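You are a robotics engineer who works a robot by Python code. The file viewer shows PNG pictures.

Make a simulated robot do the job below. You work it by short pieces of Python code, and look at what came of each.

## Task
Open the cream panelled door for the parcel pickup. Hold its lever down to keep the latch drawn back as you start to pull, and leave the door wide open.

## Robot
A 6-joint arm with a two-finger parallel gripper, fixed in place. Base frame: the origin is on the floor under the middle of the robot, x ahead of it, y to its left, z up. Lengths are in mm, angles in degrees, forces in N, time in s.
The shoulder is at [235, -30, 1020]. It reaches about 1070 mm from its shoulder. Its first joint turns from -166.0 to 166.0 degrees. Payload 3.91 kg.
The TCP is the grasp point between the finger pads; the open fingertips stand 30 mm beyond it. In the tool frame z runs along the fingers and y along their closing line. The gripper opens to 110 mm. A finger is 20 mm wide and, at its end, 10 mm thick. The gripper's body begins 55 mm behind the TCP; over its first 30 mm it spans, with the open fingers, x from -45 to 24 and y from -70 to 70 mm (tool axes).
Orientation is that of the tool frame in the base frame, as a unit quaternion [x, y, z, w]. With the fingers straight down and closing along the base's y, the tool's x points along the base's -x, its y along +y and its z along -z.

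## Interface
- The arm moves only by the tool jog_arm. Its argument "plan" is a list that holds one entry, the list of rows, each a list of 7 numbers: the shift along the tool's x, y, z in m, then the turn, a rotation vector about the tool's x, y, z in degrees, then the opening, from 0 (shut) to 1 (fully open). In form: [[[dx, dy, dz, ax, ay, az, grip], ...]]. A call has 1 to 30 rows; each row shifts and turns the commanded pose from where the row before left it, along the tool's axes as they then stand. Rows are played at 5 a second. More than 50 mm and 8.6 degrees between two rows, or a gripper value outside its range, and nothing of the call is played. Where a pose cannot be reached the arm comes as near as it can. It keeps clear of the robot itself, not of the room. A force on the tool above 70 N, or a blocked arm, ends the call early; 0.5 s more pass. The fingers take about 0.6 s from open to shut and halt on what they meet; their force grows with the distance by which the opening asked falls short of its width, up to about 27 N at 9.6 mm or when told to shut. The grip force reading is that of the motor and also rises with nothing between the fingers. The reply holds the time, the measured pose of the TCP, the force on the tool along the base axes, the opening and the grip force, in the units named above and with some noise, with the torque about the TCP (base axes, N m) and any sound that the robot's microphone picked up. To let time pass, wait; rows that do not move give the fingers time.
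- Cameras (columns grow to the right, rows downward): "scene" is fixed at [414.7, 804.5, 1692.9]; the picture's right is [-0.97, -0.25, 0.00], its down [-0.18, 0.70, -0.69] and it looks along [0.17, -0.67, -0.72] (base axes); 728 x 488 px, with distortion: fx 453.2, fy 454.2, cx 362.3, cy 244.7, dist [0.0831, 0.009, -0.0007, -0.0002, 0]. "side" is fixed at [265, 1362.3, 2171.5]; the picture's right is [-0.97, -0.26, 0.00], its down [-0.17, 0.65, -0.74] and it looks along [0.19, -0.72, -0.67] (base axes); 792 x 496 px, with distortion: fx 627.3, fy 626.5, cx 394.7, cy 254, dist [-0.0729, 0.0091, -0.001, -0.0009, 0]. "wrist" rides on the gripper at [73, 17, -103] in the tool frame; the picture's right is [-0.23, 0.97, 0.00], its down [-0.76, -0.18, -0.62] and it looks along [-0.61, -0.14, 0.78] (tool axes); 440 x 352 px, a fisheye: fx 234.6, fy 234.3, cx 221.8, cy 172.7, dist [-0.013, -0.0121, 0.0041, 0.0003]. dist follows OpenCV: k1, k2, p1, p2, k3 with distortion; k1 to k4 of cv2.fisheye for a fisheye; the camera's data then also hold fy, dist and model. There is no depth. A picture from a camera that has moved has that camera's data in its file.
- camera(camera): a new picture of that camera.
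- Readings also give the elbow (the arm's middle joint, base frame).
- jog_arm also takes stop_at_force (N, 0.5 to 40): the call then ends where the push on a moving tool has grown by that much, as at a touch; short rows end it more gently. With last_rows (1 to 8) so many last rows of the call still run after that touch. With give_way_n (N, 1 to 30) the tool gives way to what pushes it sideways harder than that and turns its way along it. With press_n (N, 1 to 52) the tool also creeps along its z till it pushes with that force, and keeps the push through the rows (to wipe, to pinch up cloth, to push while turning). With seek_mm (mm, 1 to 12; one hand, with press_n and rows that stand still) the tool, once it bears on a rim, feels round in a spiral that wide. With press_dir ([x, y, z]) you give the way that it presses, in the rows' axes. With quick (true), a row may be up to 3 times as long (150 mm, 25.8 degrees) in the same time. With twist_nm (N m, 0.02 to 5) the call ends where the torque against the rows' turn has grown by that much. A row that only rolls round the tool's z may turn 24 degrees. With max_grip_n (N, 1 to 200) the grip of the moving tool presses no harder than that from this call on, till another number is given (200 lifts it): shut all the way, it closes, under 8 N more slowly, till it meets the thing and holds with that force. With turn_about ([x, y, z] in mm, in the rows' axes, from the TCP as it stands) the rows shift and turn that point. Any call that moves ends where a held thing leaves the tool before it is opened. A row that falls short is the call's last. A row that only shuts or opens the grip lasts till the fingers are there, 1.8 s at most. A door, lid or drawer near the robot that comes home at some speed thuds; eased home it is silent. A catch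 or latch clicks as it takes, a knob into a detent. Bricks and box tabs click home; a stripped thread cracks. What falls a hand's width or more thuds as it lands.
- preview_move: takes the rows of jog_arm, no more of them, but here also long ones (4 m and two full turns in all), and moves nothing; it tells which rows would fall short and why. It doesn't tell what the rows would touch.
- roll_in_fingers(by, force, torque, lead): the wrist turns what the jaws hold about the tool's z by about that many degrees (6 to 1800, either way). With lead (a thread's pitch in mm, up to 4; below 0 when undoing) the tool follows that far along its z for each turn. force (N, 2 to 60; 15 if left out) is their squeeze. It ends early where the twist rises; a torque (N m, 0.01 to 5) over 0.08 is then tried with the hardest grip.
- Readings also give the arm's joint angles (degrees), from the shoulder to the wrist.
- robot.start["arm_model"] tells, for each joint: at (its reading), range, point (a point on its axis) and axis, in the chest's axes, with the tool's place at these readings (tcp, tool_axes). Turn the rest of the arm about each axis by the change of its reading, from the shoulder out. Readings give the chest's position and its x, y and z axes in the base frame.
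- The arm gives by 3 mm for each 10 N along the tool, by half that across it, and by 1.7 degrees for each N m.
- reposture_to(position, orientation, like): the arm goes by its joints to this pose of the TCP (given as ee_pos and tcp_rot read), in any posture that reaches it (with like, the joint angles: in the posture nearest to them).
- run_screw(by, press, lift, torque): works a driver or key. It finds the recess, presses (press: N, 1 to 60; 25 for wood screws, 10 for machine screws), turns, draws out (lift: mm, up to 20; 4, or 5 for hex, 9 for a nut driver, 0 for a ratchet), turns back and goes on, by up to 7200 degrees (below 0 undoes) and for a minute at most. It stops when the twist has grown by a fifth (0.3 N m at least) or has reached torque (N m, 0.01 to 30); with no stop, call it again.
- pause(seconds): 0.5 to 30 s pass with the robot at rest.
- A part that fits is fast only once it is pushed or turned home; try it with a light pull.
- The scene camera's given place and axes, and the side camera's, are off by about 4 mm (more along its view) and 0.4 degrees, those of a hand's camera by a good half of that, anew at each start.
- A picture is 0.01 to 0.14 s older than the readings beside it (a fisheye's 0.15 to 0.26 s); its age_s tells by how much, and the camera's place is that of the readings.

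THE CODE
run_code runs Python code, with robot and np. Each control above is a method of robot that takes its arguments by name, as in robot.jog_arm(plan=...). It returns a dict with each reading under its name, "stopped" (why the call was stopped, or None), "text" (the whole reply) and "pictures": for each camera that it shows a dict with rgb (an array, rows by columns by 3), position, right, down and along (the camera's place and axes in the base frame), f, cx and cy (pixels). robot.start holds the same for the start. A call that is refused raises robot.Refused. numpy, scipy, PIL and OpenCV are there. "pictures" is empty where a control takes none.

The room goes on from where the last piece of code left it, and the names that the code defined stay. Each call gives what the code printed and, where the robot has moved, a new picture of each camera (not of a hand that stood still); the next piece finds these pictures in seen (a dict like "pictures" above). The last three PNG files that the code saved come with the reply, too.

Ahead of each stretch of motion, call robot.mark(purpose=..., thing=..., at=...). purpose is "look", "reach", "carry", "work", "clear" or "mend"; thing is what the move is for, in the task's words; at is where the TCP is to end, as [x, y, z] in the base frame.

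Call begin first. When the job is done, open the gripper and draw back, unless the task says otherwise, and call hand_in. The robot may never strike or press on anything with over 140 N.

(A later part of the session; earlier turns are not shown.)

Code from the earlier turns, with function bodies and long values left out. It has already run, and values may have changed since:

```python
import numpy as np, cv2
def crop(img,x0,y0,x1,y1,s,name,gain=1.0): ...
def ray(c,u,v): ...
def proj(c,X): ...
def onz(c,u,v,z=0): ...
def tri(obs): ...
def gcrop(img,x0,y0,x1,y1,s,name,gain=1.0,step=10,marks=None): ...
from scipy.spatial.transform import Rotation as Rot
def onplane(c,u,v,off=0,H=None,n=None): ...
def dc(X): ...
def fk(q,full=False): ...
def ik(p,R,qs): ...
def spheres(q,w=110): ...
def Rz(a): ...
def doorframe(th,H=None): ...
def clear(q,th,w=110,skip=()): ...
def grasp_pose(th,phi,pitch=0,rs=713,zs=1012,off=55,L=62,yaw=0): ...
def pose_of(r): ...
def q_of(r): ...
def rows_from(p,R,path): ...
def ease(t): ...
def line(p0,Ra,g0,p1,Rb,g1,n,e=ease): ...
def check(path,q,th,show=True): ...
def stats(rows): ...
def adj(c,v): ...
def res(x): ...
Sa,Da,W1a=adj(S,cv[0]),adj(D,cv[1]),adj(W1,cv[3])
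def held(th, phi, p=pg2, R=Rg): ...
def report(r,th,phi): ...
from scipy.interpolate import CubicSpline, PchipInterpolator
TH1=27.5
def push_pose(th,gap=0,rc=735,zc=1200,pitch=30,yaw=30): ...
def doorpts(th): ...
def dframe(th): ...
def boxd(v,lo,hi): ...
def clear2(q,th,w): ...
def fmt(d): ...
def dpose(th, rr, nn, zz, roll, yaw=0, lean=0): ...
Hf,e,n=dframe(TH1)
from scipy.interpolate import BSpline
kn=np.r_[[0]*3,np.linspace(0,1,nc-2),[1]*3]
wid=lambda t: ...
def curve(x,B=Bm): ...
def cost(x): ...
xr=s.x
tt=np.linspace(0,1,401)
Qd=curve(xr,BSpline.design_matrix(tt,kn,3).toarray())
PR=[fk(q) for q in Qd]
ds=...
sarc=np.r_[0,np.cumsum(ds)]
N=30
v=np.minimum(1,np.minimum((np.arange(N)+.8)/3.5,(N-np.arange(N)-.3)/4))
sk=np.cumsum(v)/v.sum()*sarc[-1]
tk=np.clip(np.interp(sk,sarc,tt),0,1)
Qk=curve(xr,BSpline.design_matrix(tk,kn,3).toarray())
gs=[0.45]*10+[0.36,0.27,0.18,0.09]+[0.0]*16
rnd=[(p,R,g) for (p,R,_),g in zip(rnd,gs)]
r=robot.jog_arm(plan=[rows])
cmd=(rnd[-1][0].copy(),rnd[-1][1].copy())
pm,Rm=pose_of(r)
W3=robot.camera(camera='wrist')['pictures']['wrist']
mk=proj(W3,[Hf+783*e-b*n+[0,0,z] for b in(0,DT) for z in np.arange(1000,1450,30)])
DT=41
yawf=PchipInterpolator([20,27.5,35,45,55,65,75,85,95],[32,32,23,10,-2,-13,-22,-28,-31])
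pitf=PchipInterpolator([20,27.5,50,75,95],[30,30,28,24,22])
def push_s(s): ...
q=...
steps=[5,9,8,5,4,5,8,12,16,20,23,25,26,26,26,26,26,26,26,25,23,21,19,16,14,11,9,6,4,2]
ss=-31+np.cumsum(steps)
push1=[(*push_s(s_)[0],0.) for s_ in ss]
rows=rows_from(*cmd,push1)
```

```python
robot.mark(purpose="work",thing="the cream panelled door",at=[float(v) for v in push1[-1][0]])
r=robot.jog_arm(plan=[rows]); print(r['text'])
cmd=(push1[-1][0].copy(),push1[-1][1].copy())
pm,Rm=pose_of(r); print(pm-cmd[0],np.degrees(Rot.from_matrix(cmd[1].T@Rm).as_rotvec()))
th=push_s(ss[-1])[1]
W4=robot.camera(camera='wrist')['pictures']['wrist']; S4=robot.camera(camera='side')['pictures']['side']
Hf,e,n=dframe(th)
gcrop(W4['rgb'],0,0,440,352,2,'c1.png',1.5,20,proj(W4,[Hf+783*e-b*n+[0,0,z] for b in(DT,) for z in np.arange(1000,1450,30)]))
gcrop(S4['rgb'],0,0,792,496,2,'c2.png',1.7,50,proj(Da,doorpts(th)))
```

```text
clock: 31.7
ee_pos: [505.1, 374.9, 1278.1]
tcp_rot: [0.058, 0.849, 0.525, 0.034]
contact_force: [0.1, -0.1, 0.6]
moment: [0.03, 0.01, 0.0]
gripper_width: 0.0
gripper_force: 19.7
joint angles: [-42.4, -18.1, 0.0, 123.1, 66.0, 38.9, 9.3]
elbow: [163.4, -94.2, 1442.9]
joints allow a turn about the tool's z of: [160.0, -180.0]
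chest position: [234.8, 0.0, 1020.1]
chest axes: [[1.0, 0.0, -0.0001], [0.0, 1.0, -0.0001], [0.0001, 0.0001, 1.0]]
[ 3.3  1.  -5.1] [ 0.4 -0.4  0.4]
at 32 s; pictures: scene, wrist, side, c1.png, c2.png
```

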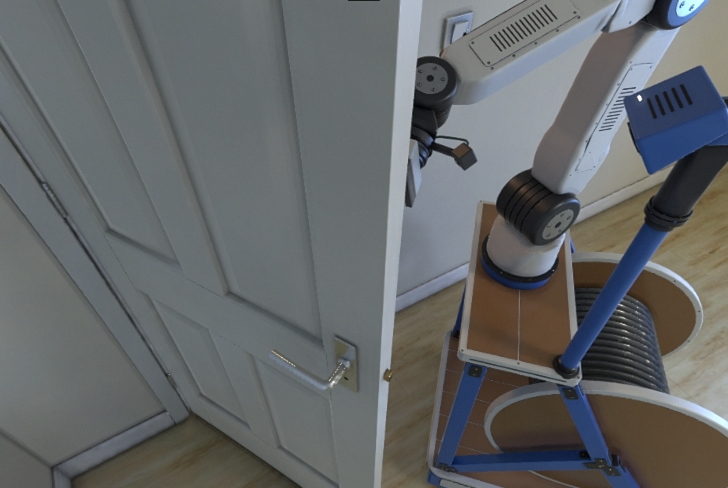

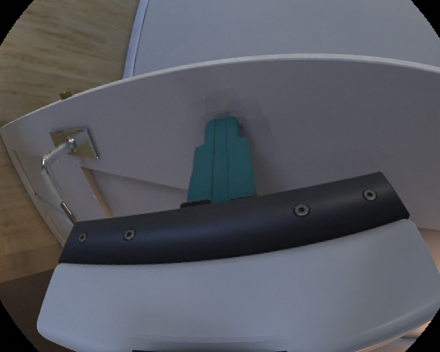

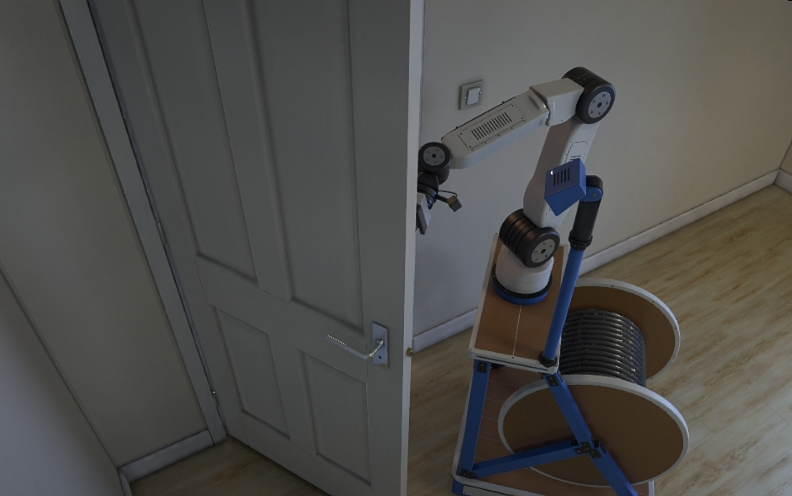

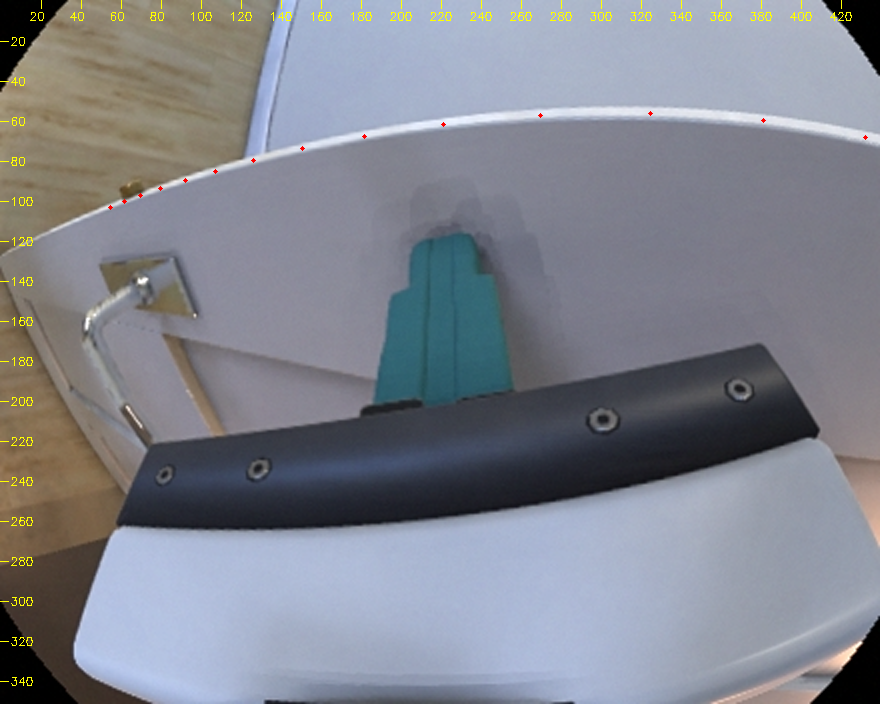

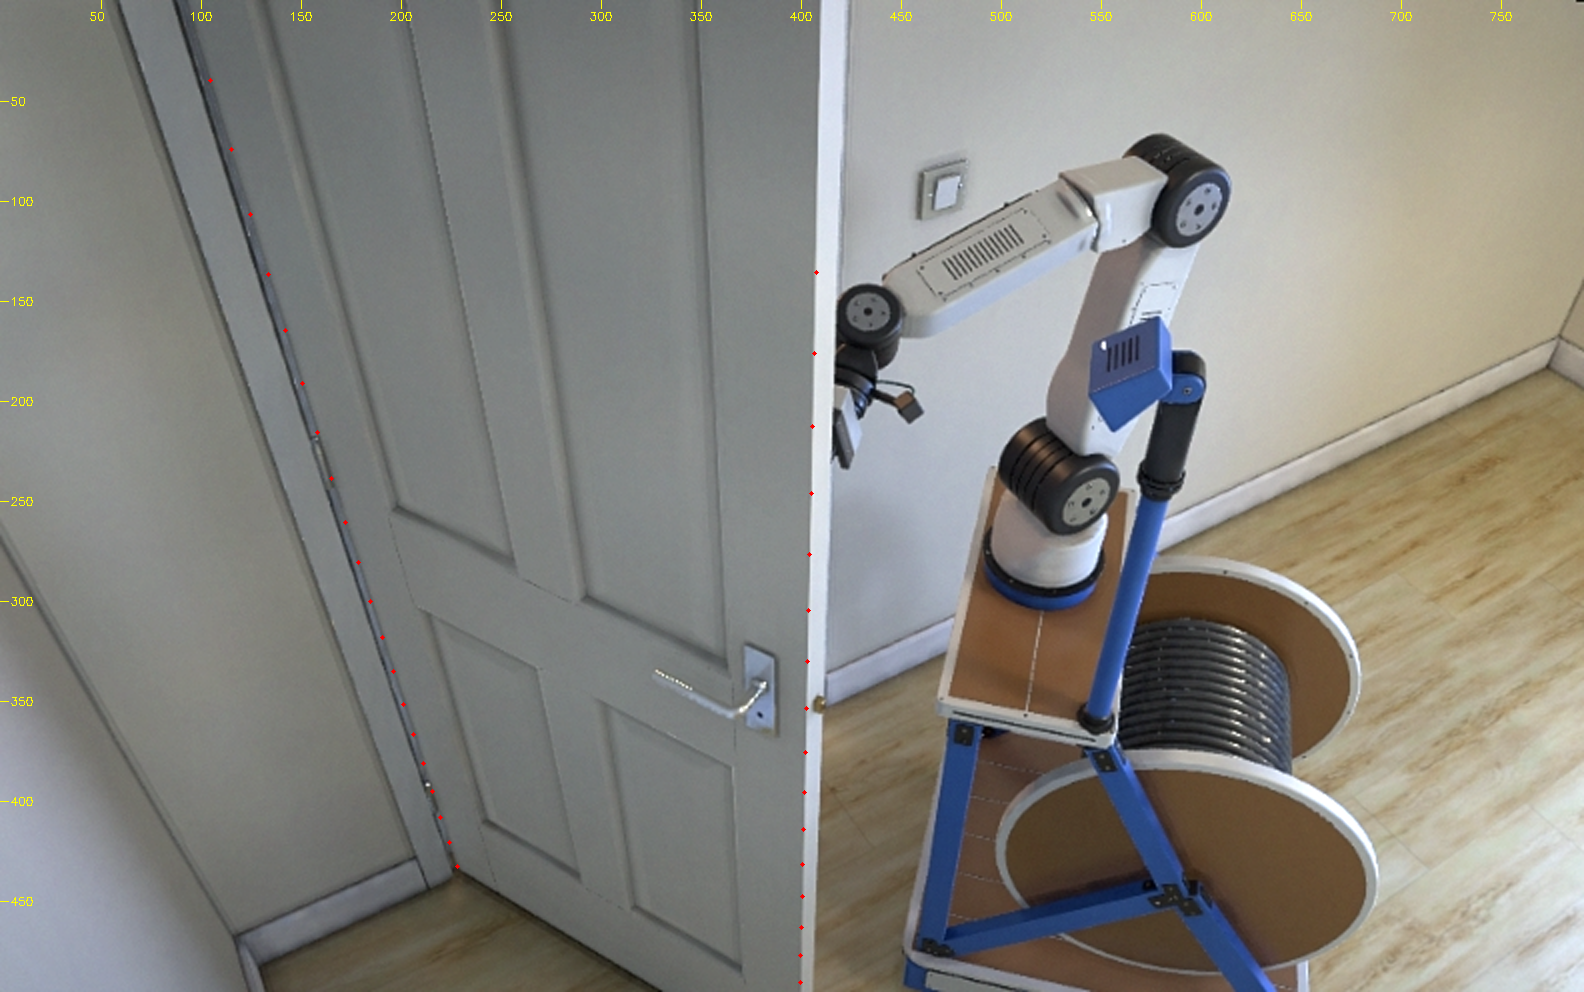

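```python
s0=ss[-1]
steps=[3,7,12,17,21,24,25,25,25,25,24,22,20,17,14,11,8,6]
ss2=s0+np.cumsum(steps); print(push_s(ss2[-1])[1])
push2=[(*push_s(s_)[0],0.) for s_ in ss2]
ss3=ss2[-1]+np.cumsum([5]*17+[4,3,2]); print(push_s(ss3[-1])[1])
push3=[(*push_s(s_)[0],0.) for s_ in ss3]
rows2=rows_from(*cmd,push2); rows3=rows_from(*push2[-1][:2],push3)
pv=robot.preview_move(plan=[rows2+rows_from(*push2[-1][:2],push3[4::5])])['text']; print(pv)
if 'every row is in reach' in pv:
    robot.mark(purpose="work",thing="the cream panelled door",at=[float(v) for v in push3[-1][0]])
    r=robot.jog_arm(plan=[rows2]); print(r['text'])
    cmd=push2[-1][:2]
    if r['stopped'] is None and np.linalg.norm(r['contact_force'])<10:
        r=robot.jog_arm(plan=[rows3],stop_at_force=14); print(r['text']); cmd=push3[-1][:2]
    pm,Rm=pose_of(r); print(pm-cmd[0],np.degrees(Rot.from_matrix(cmd[1].T@Rm).as_rotvec()))
```

```text
85.18186967152627
92.44036465027256
every row is in reach
clock: 35.7
ee_pos: [627.8, 650.2, 1276.5]
tcp_rot: [0.089, 0.83, 0.547, 0.058]
contact_force: [-0.5, -0.2, -0.7]
moment: [-0.01, 0.01, -0.01]
gripper_width: 0.0
gripper_force: 19.9
joint angles: [-54.6, 19.1, 0.0, 83.8, 61.6, 24.4, 21.1]
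elbow: [340.5, 115.1, 1413.4]
joints allow a turn about the tool's z of: [150.0, -190.0]
chest position: [234.8, 0.0, 1020.1]
chest axes: [[1.0, 0.0, -0.0001], [0.0, 1.0, -0.0001], [0.0001, 0.0001, 1.0]]
clock: 40.1
ee_pos: [685.5, 722.9, 1275.1]
tcp_rot: [0.125, 0.822, 0.55, 0.081]
contact_force: [0.1, 1.0, 0.3]
moment: [0.0, 0.01, -0.01]
gripper_width: 0.0
gripper_force: 20.0
joint angles: [-55.4, 32.0, 0.0, 64.9, 45.5, 23.1, 40.3]
elbow: [385.2, 186.2, 1363.5]
joints allow a turn about the tool's z of: [130.0, -210.0]
chest position: [234.8, 0.0, 1020.1]
chest axes: [[1.0, 0.0, -0.0001], [0.0, 1.0, -0.0001], [0.0001, 0.0001, 1.0]]
[ 4.4  1.8 -6.2] [ 0.3 -0.   0.3]
at 40 s; pictures: scene, wrist, side
```

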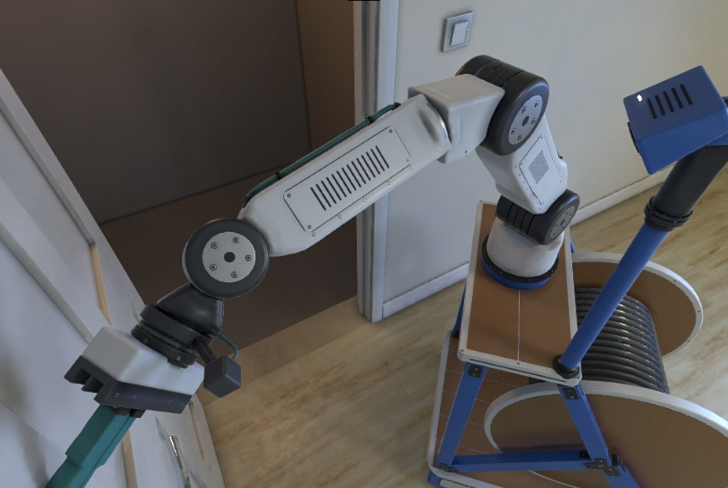

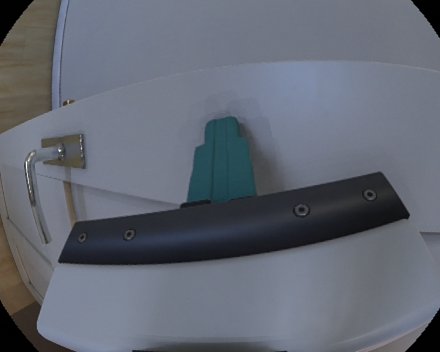

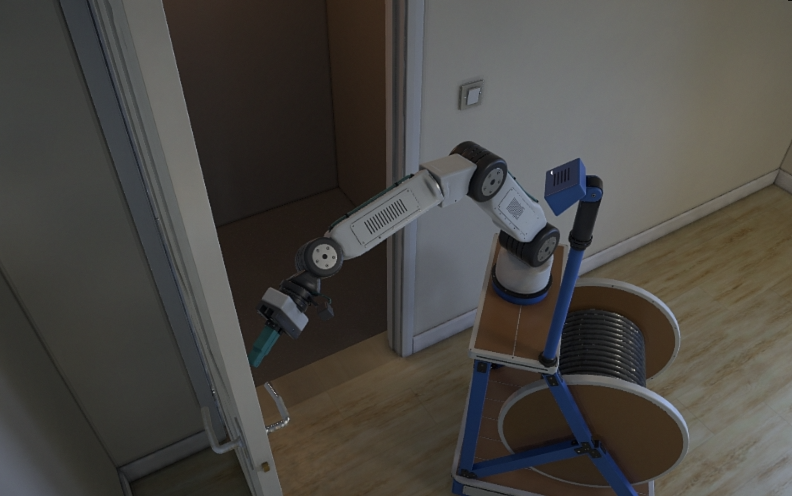

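```python
pF,RF=push_pose(60,0,rc=738,zc=1262,pitch=34,yaw=-2)
back=line(cmd[0],cmd[1],0,pF,RF,0,14)
gs=[0,0,0,0,.12,.28,.44,.6,.76,.9,1,1,1,1]
back=[(p,R,g) for (p,R,_),g in zip(back,gs)]
q=q_of(r); worst=[]
for p,R,g in back:
    q,er=ik(p,R,q); c=clear2(q,92.4,g*110); worst.append(c['mast']); print(p,q,fmt(c))
rows=rows_from(*cmd,back);stats(rows)
pv=robot.preview_move(plan=[rows])['text']; print(pv)
if 'every row is in reach' in pv and min(worst)>15:
    robot.mark(purpose="clear",thing="the cream panelled door",at=[float(v) for v in pF])
    r=robot.jog_arm(plan=[rows]); print(r['text'])
    S5=robot.camera(camera='side')['pictures']['side']
    gcrop(S5['rgb'],0,0,400,496,2,'c2.png',2.0,50,proj(Da,doorpts(92.4)))
```

```text
[ 678.4  715.8 1281.3] [-55.5  30.4  66.5  45.8  22.9  39.7] {'door': 8, 'doorpart': 'fing', 'nonfing': 42, 'lev': 206, 'wall': 389, 'mast': 55, 'self': 397}
[ 670.9  701.  1281.2] [-55.3  27.9  70.2  47.4  22.7  37.7] {'door': 24, 'doorpart': 'fing', 'nonfing': 57, 'lev': 210, 'wall': 389, 'mast': 47, 'self': 395}
[ 659.2  678.1 1281. ] [-54.9  24.3  75.5  49.6  22.5  34.9] {'door': 48, 'doorpart': 'fing', 'nonfing': 80, 'lev': 218, 'wall': 389, 'mast': 37, 'self': 392}
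[ 644.3  648.9 1280.8] [-54.4  19.8  81.6  51.7  22.5  32.1] {'door': 79, 'doorpart': 'fing', 'nonfing': 109, 'lev': 229, 'wall': 389, 'mast': 30, 'self': 388}
[ 627.   614.9 1280.6] [-53.8  14.9  88.   53.3  22.9  29.8] {'door': 112, 'doorpart': 'fing', 'nonfing': 144, 'lev': 230, 'wall': 389, 'mast': 31, 'self': 383}
[ 608.1  577.7 1280.3] [-53.1   9.6  94.4  54.   23.7  28.2] {'door': 148, 'doorpart': 'fing', 'nonfing': 181, 'lev': 238, 'wall': 389, 'mast': 45, 'self': 378}
[ 588.3  539.  1280.1] [-52.1   4.2 100.5  53.9  25.   27.5] {'door': 185, 'doorpart': 'fing', 'nonfing': 221, 'lev': 254, 'wall': 389, 'mast': 69, 'self': 373}
[ 568.5  500.2 1279.8] [-51.1  -1.1 106.   53.   26.6  27.5] {'door': 222, 'doorpart': 'fing', 'nonfing': 260, 'lev': 276, 'wall': 389, 'mast': 85, 'self': 368}
[ 549.6  463.  1279.5] [-49.9  -6.2 110.8  51.7  28.6  28. ] {'door': 257, 'doorpart': 'fing', 'nonfing': 297, 'lev': 303, 'wall': 389, 'mast': 88, 'self': 359}
[ 532.3  429.  1279.3] [-48.6 -10.9 114.9  50.2  30.8  28.7] {'door': 289, 'doorpart': 'fing', 'nonfing': 332, 'lev': 331, 'wall': 389, 'mast': 91, 'self': 348}
[ 517.4  399.8 1279.1] [-47.2 -15.  118.   48.8  33.1  29.4] {'door': 317, 'doorpart': 'fing', 'nonfing': 361, 'lev': 357, 'wall': 388, 'mast': 93, 'self': 338}
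[ 505.8  376.9 1278.9] [-46.  -18.2 120.4  47.8  35.1  29.9] {'door': 341, 'doorpart': 'fing', 'nonfing': 384, 'lev': 379, 'wall': 388, 'mast': 98, 'self': 329}
[ 498.2  362.1 1278.8] [-45.2 -20.3 121.8  47.1  36.5  30.2] {'door': 357, 'doorpart': 'fing', 'nonfing': 399, 'lev': 393, 'wall': 388, 'mast': 99, 'self': 322}
[ 495.5  356.8 1278.8] [-44.9 -21.1 122.3  46.9  37.1  30.3] {'door': 362, 'doorpart': 'fing', 'nonfing': 404, 'lev': 398, 'wall': 388, 'mast': 100, 'self': 320}
n 14 max step 43.52019545510081 max turn 1.3240573714171406
every row is in reach
clock: 43.4
ee_pos: [499.6, 359.7, 1275.5]
tcp_rot: [0.102, 0.878, 0.465, 0.057]
contact_force: [0.3, -0.4, 0.6]
moment: [-0.03, 0.02, 0.0]
gripper_width: 109.9
gripper_force: 0.1
joint angles: [-44.9, -20.6, 0.0, 122.3, 46.8, 36.4, 30.0]
elbow: [154.7, -108.9, 1439.0]
joints allow a turn about the tool's z of: [140.0, -200.0]
chest position: [234.8, -0.1, 1020.1]
chest axes: [[1.0, 0.0, -0.0001], [0.0, 1.0, 0.0], [0.0001, 0.0, 1.0]]
at 43 s; pictures: scene, wrist, side, c2.png
```

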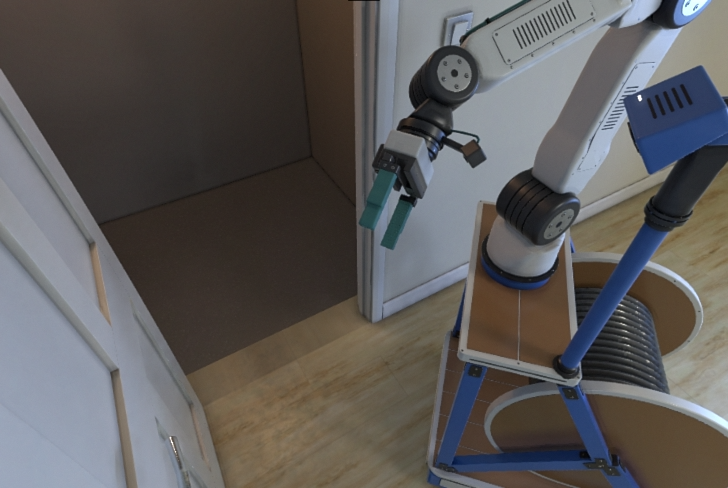

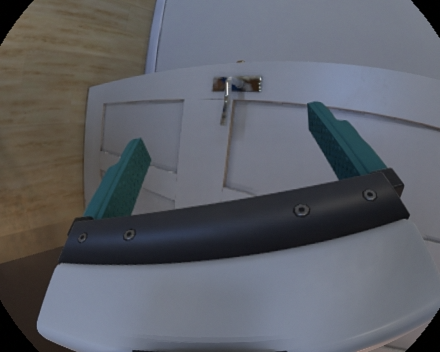

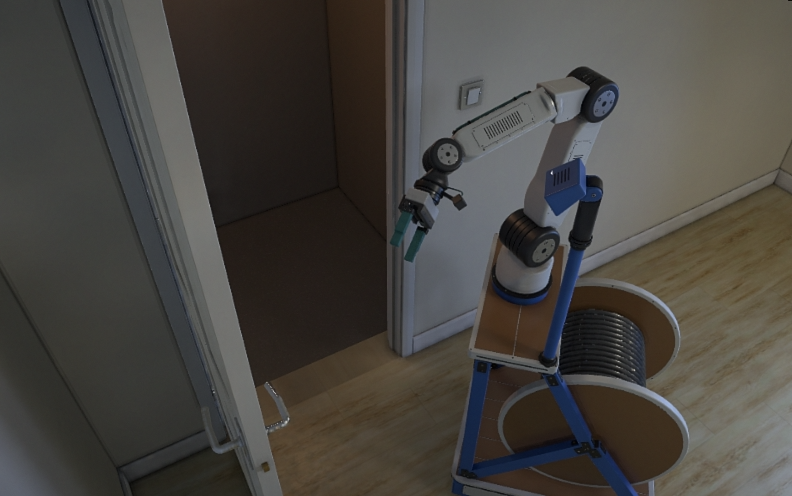

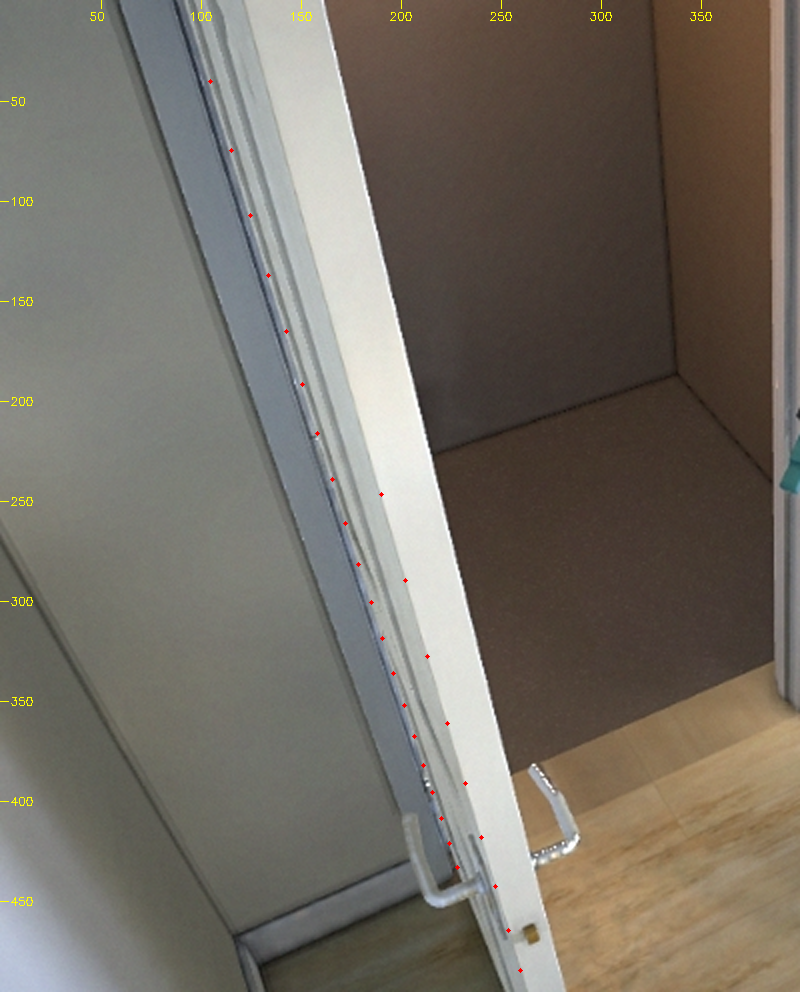

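Request:
hand_in()

```text
Handed in.
```

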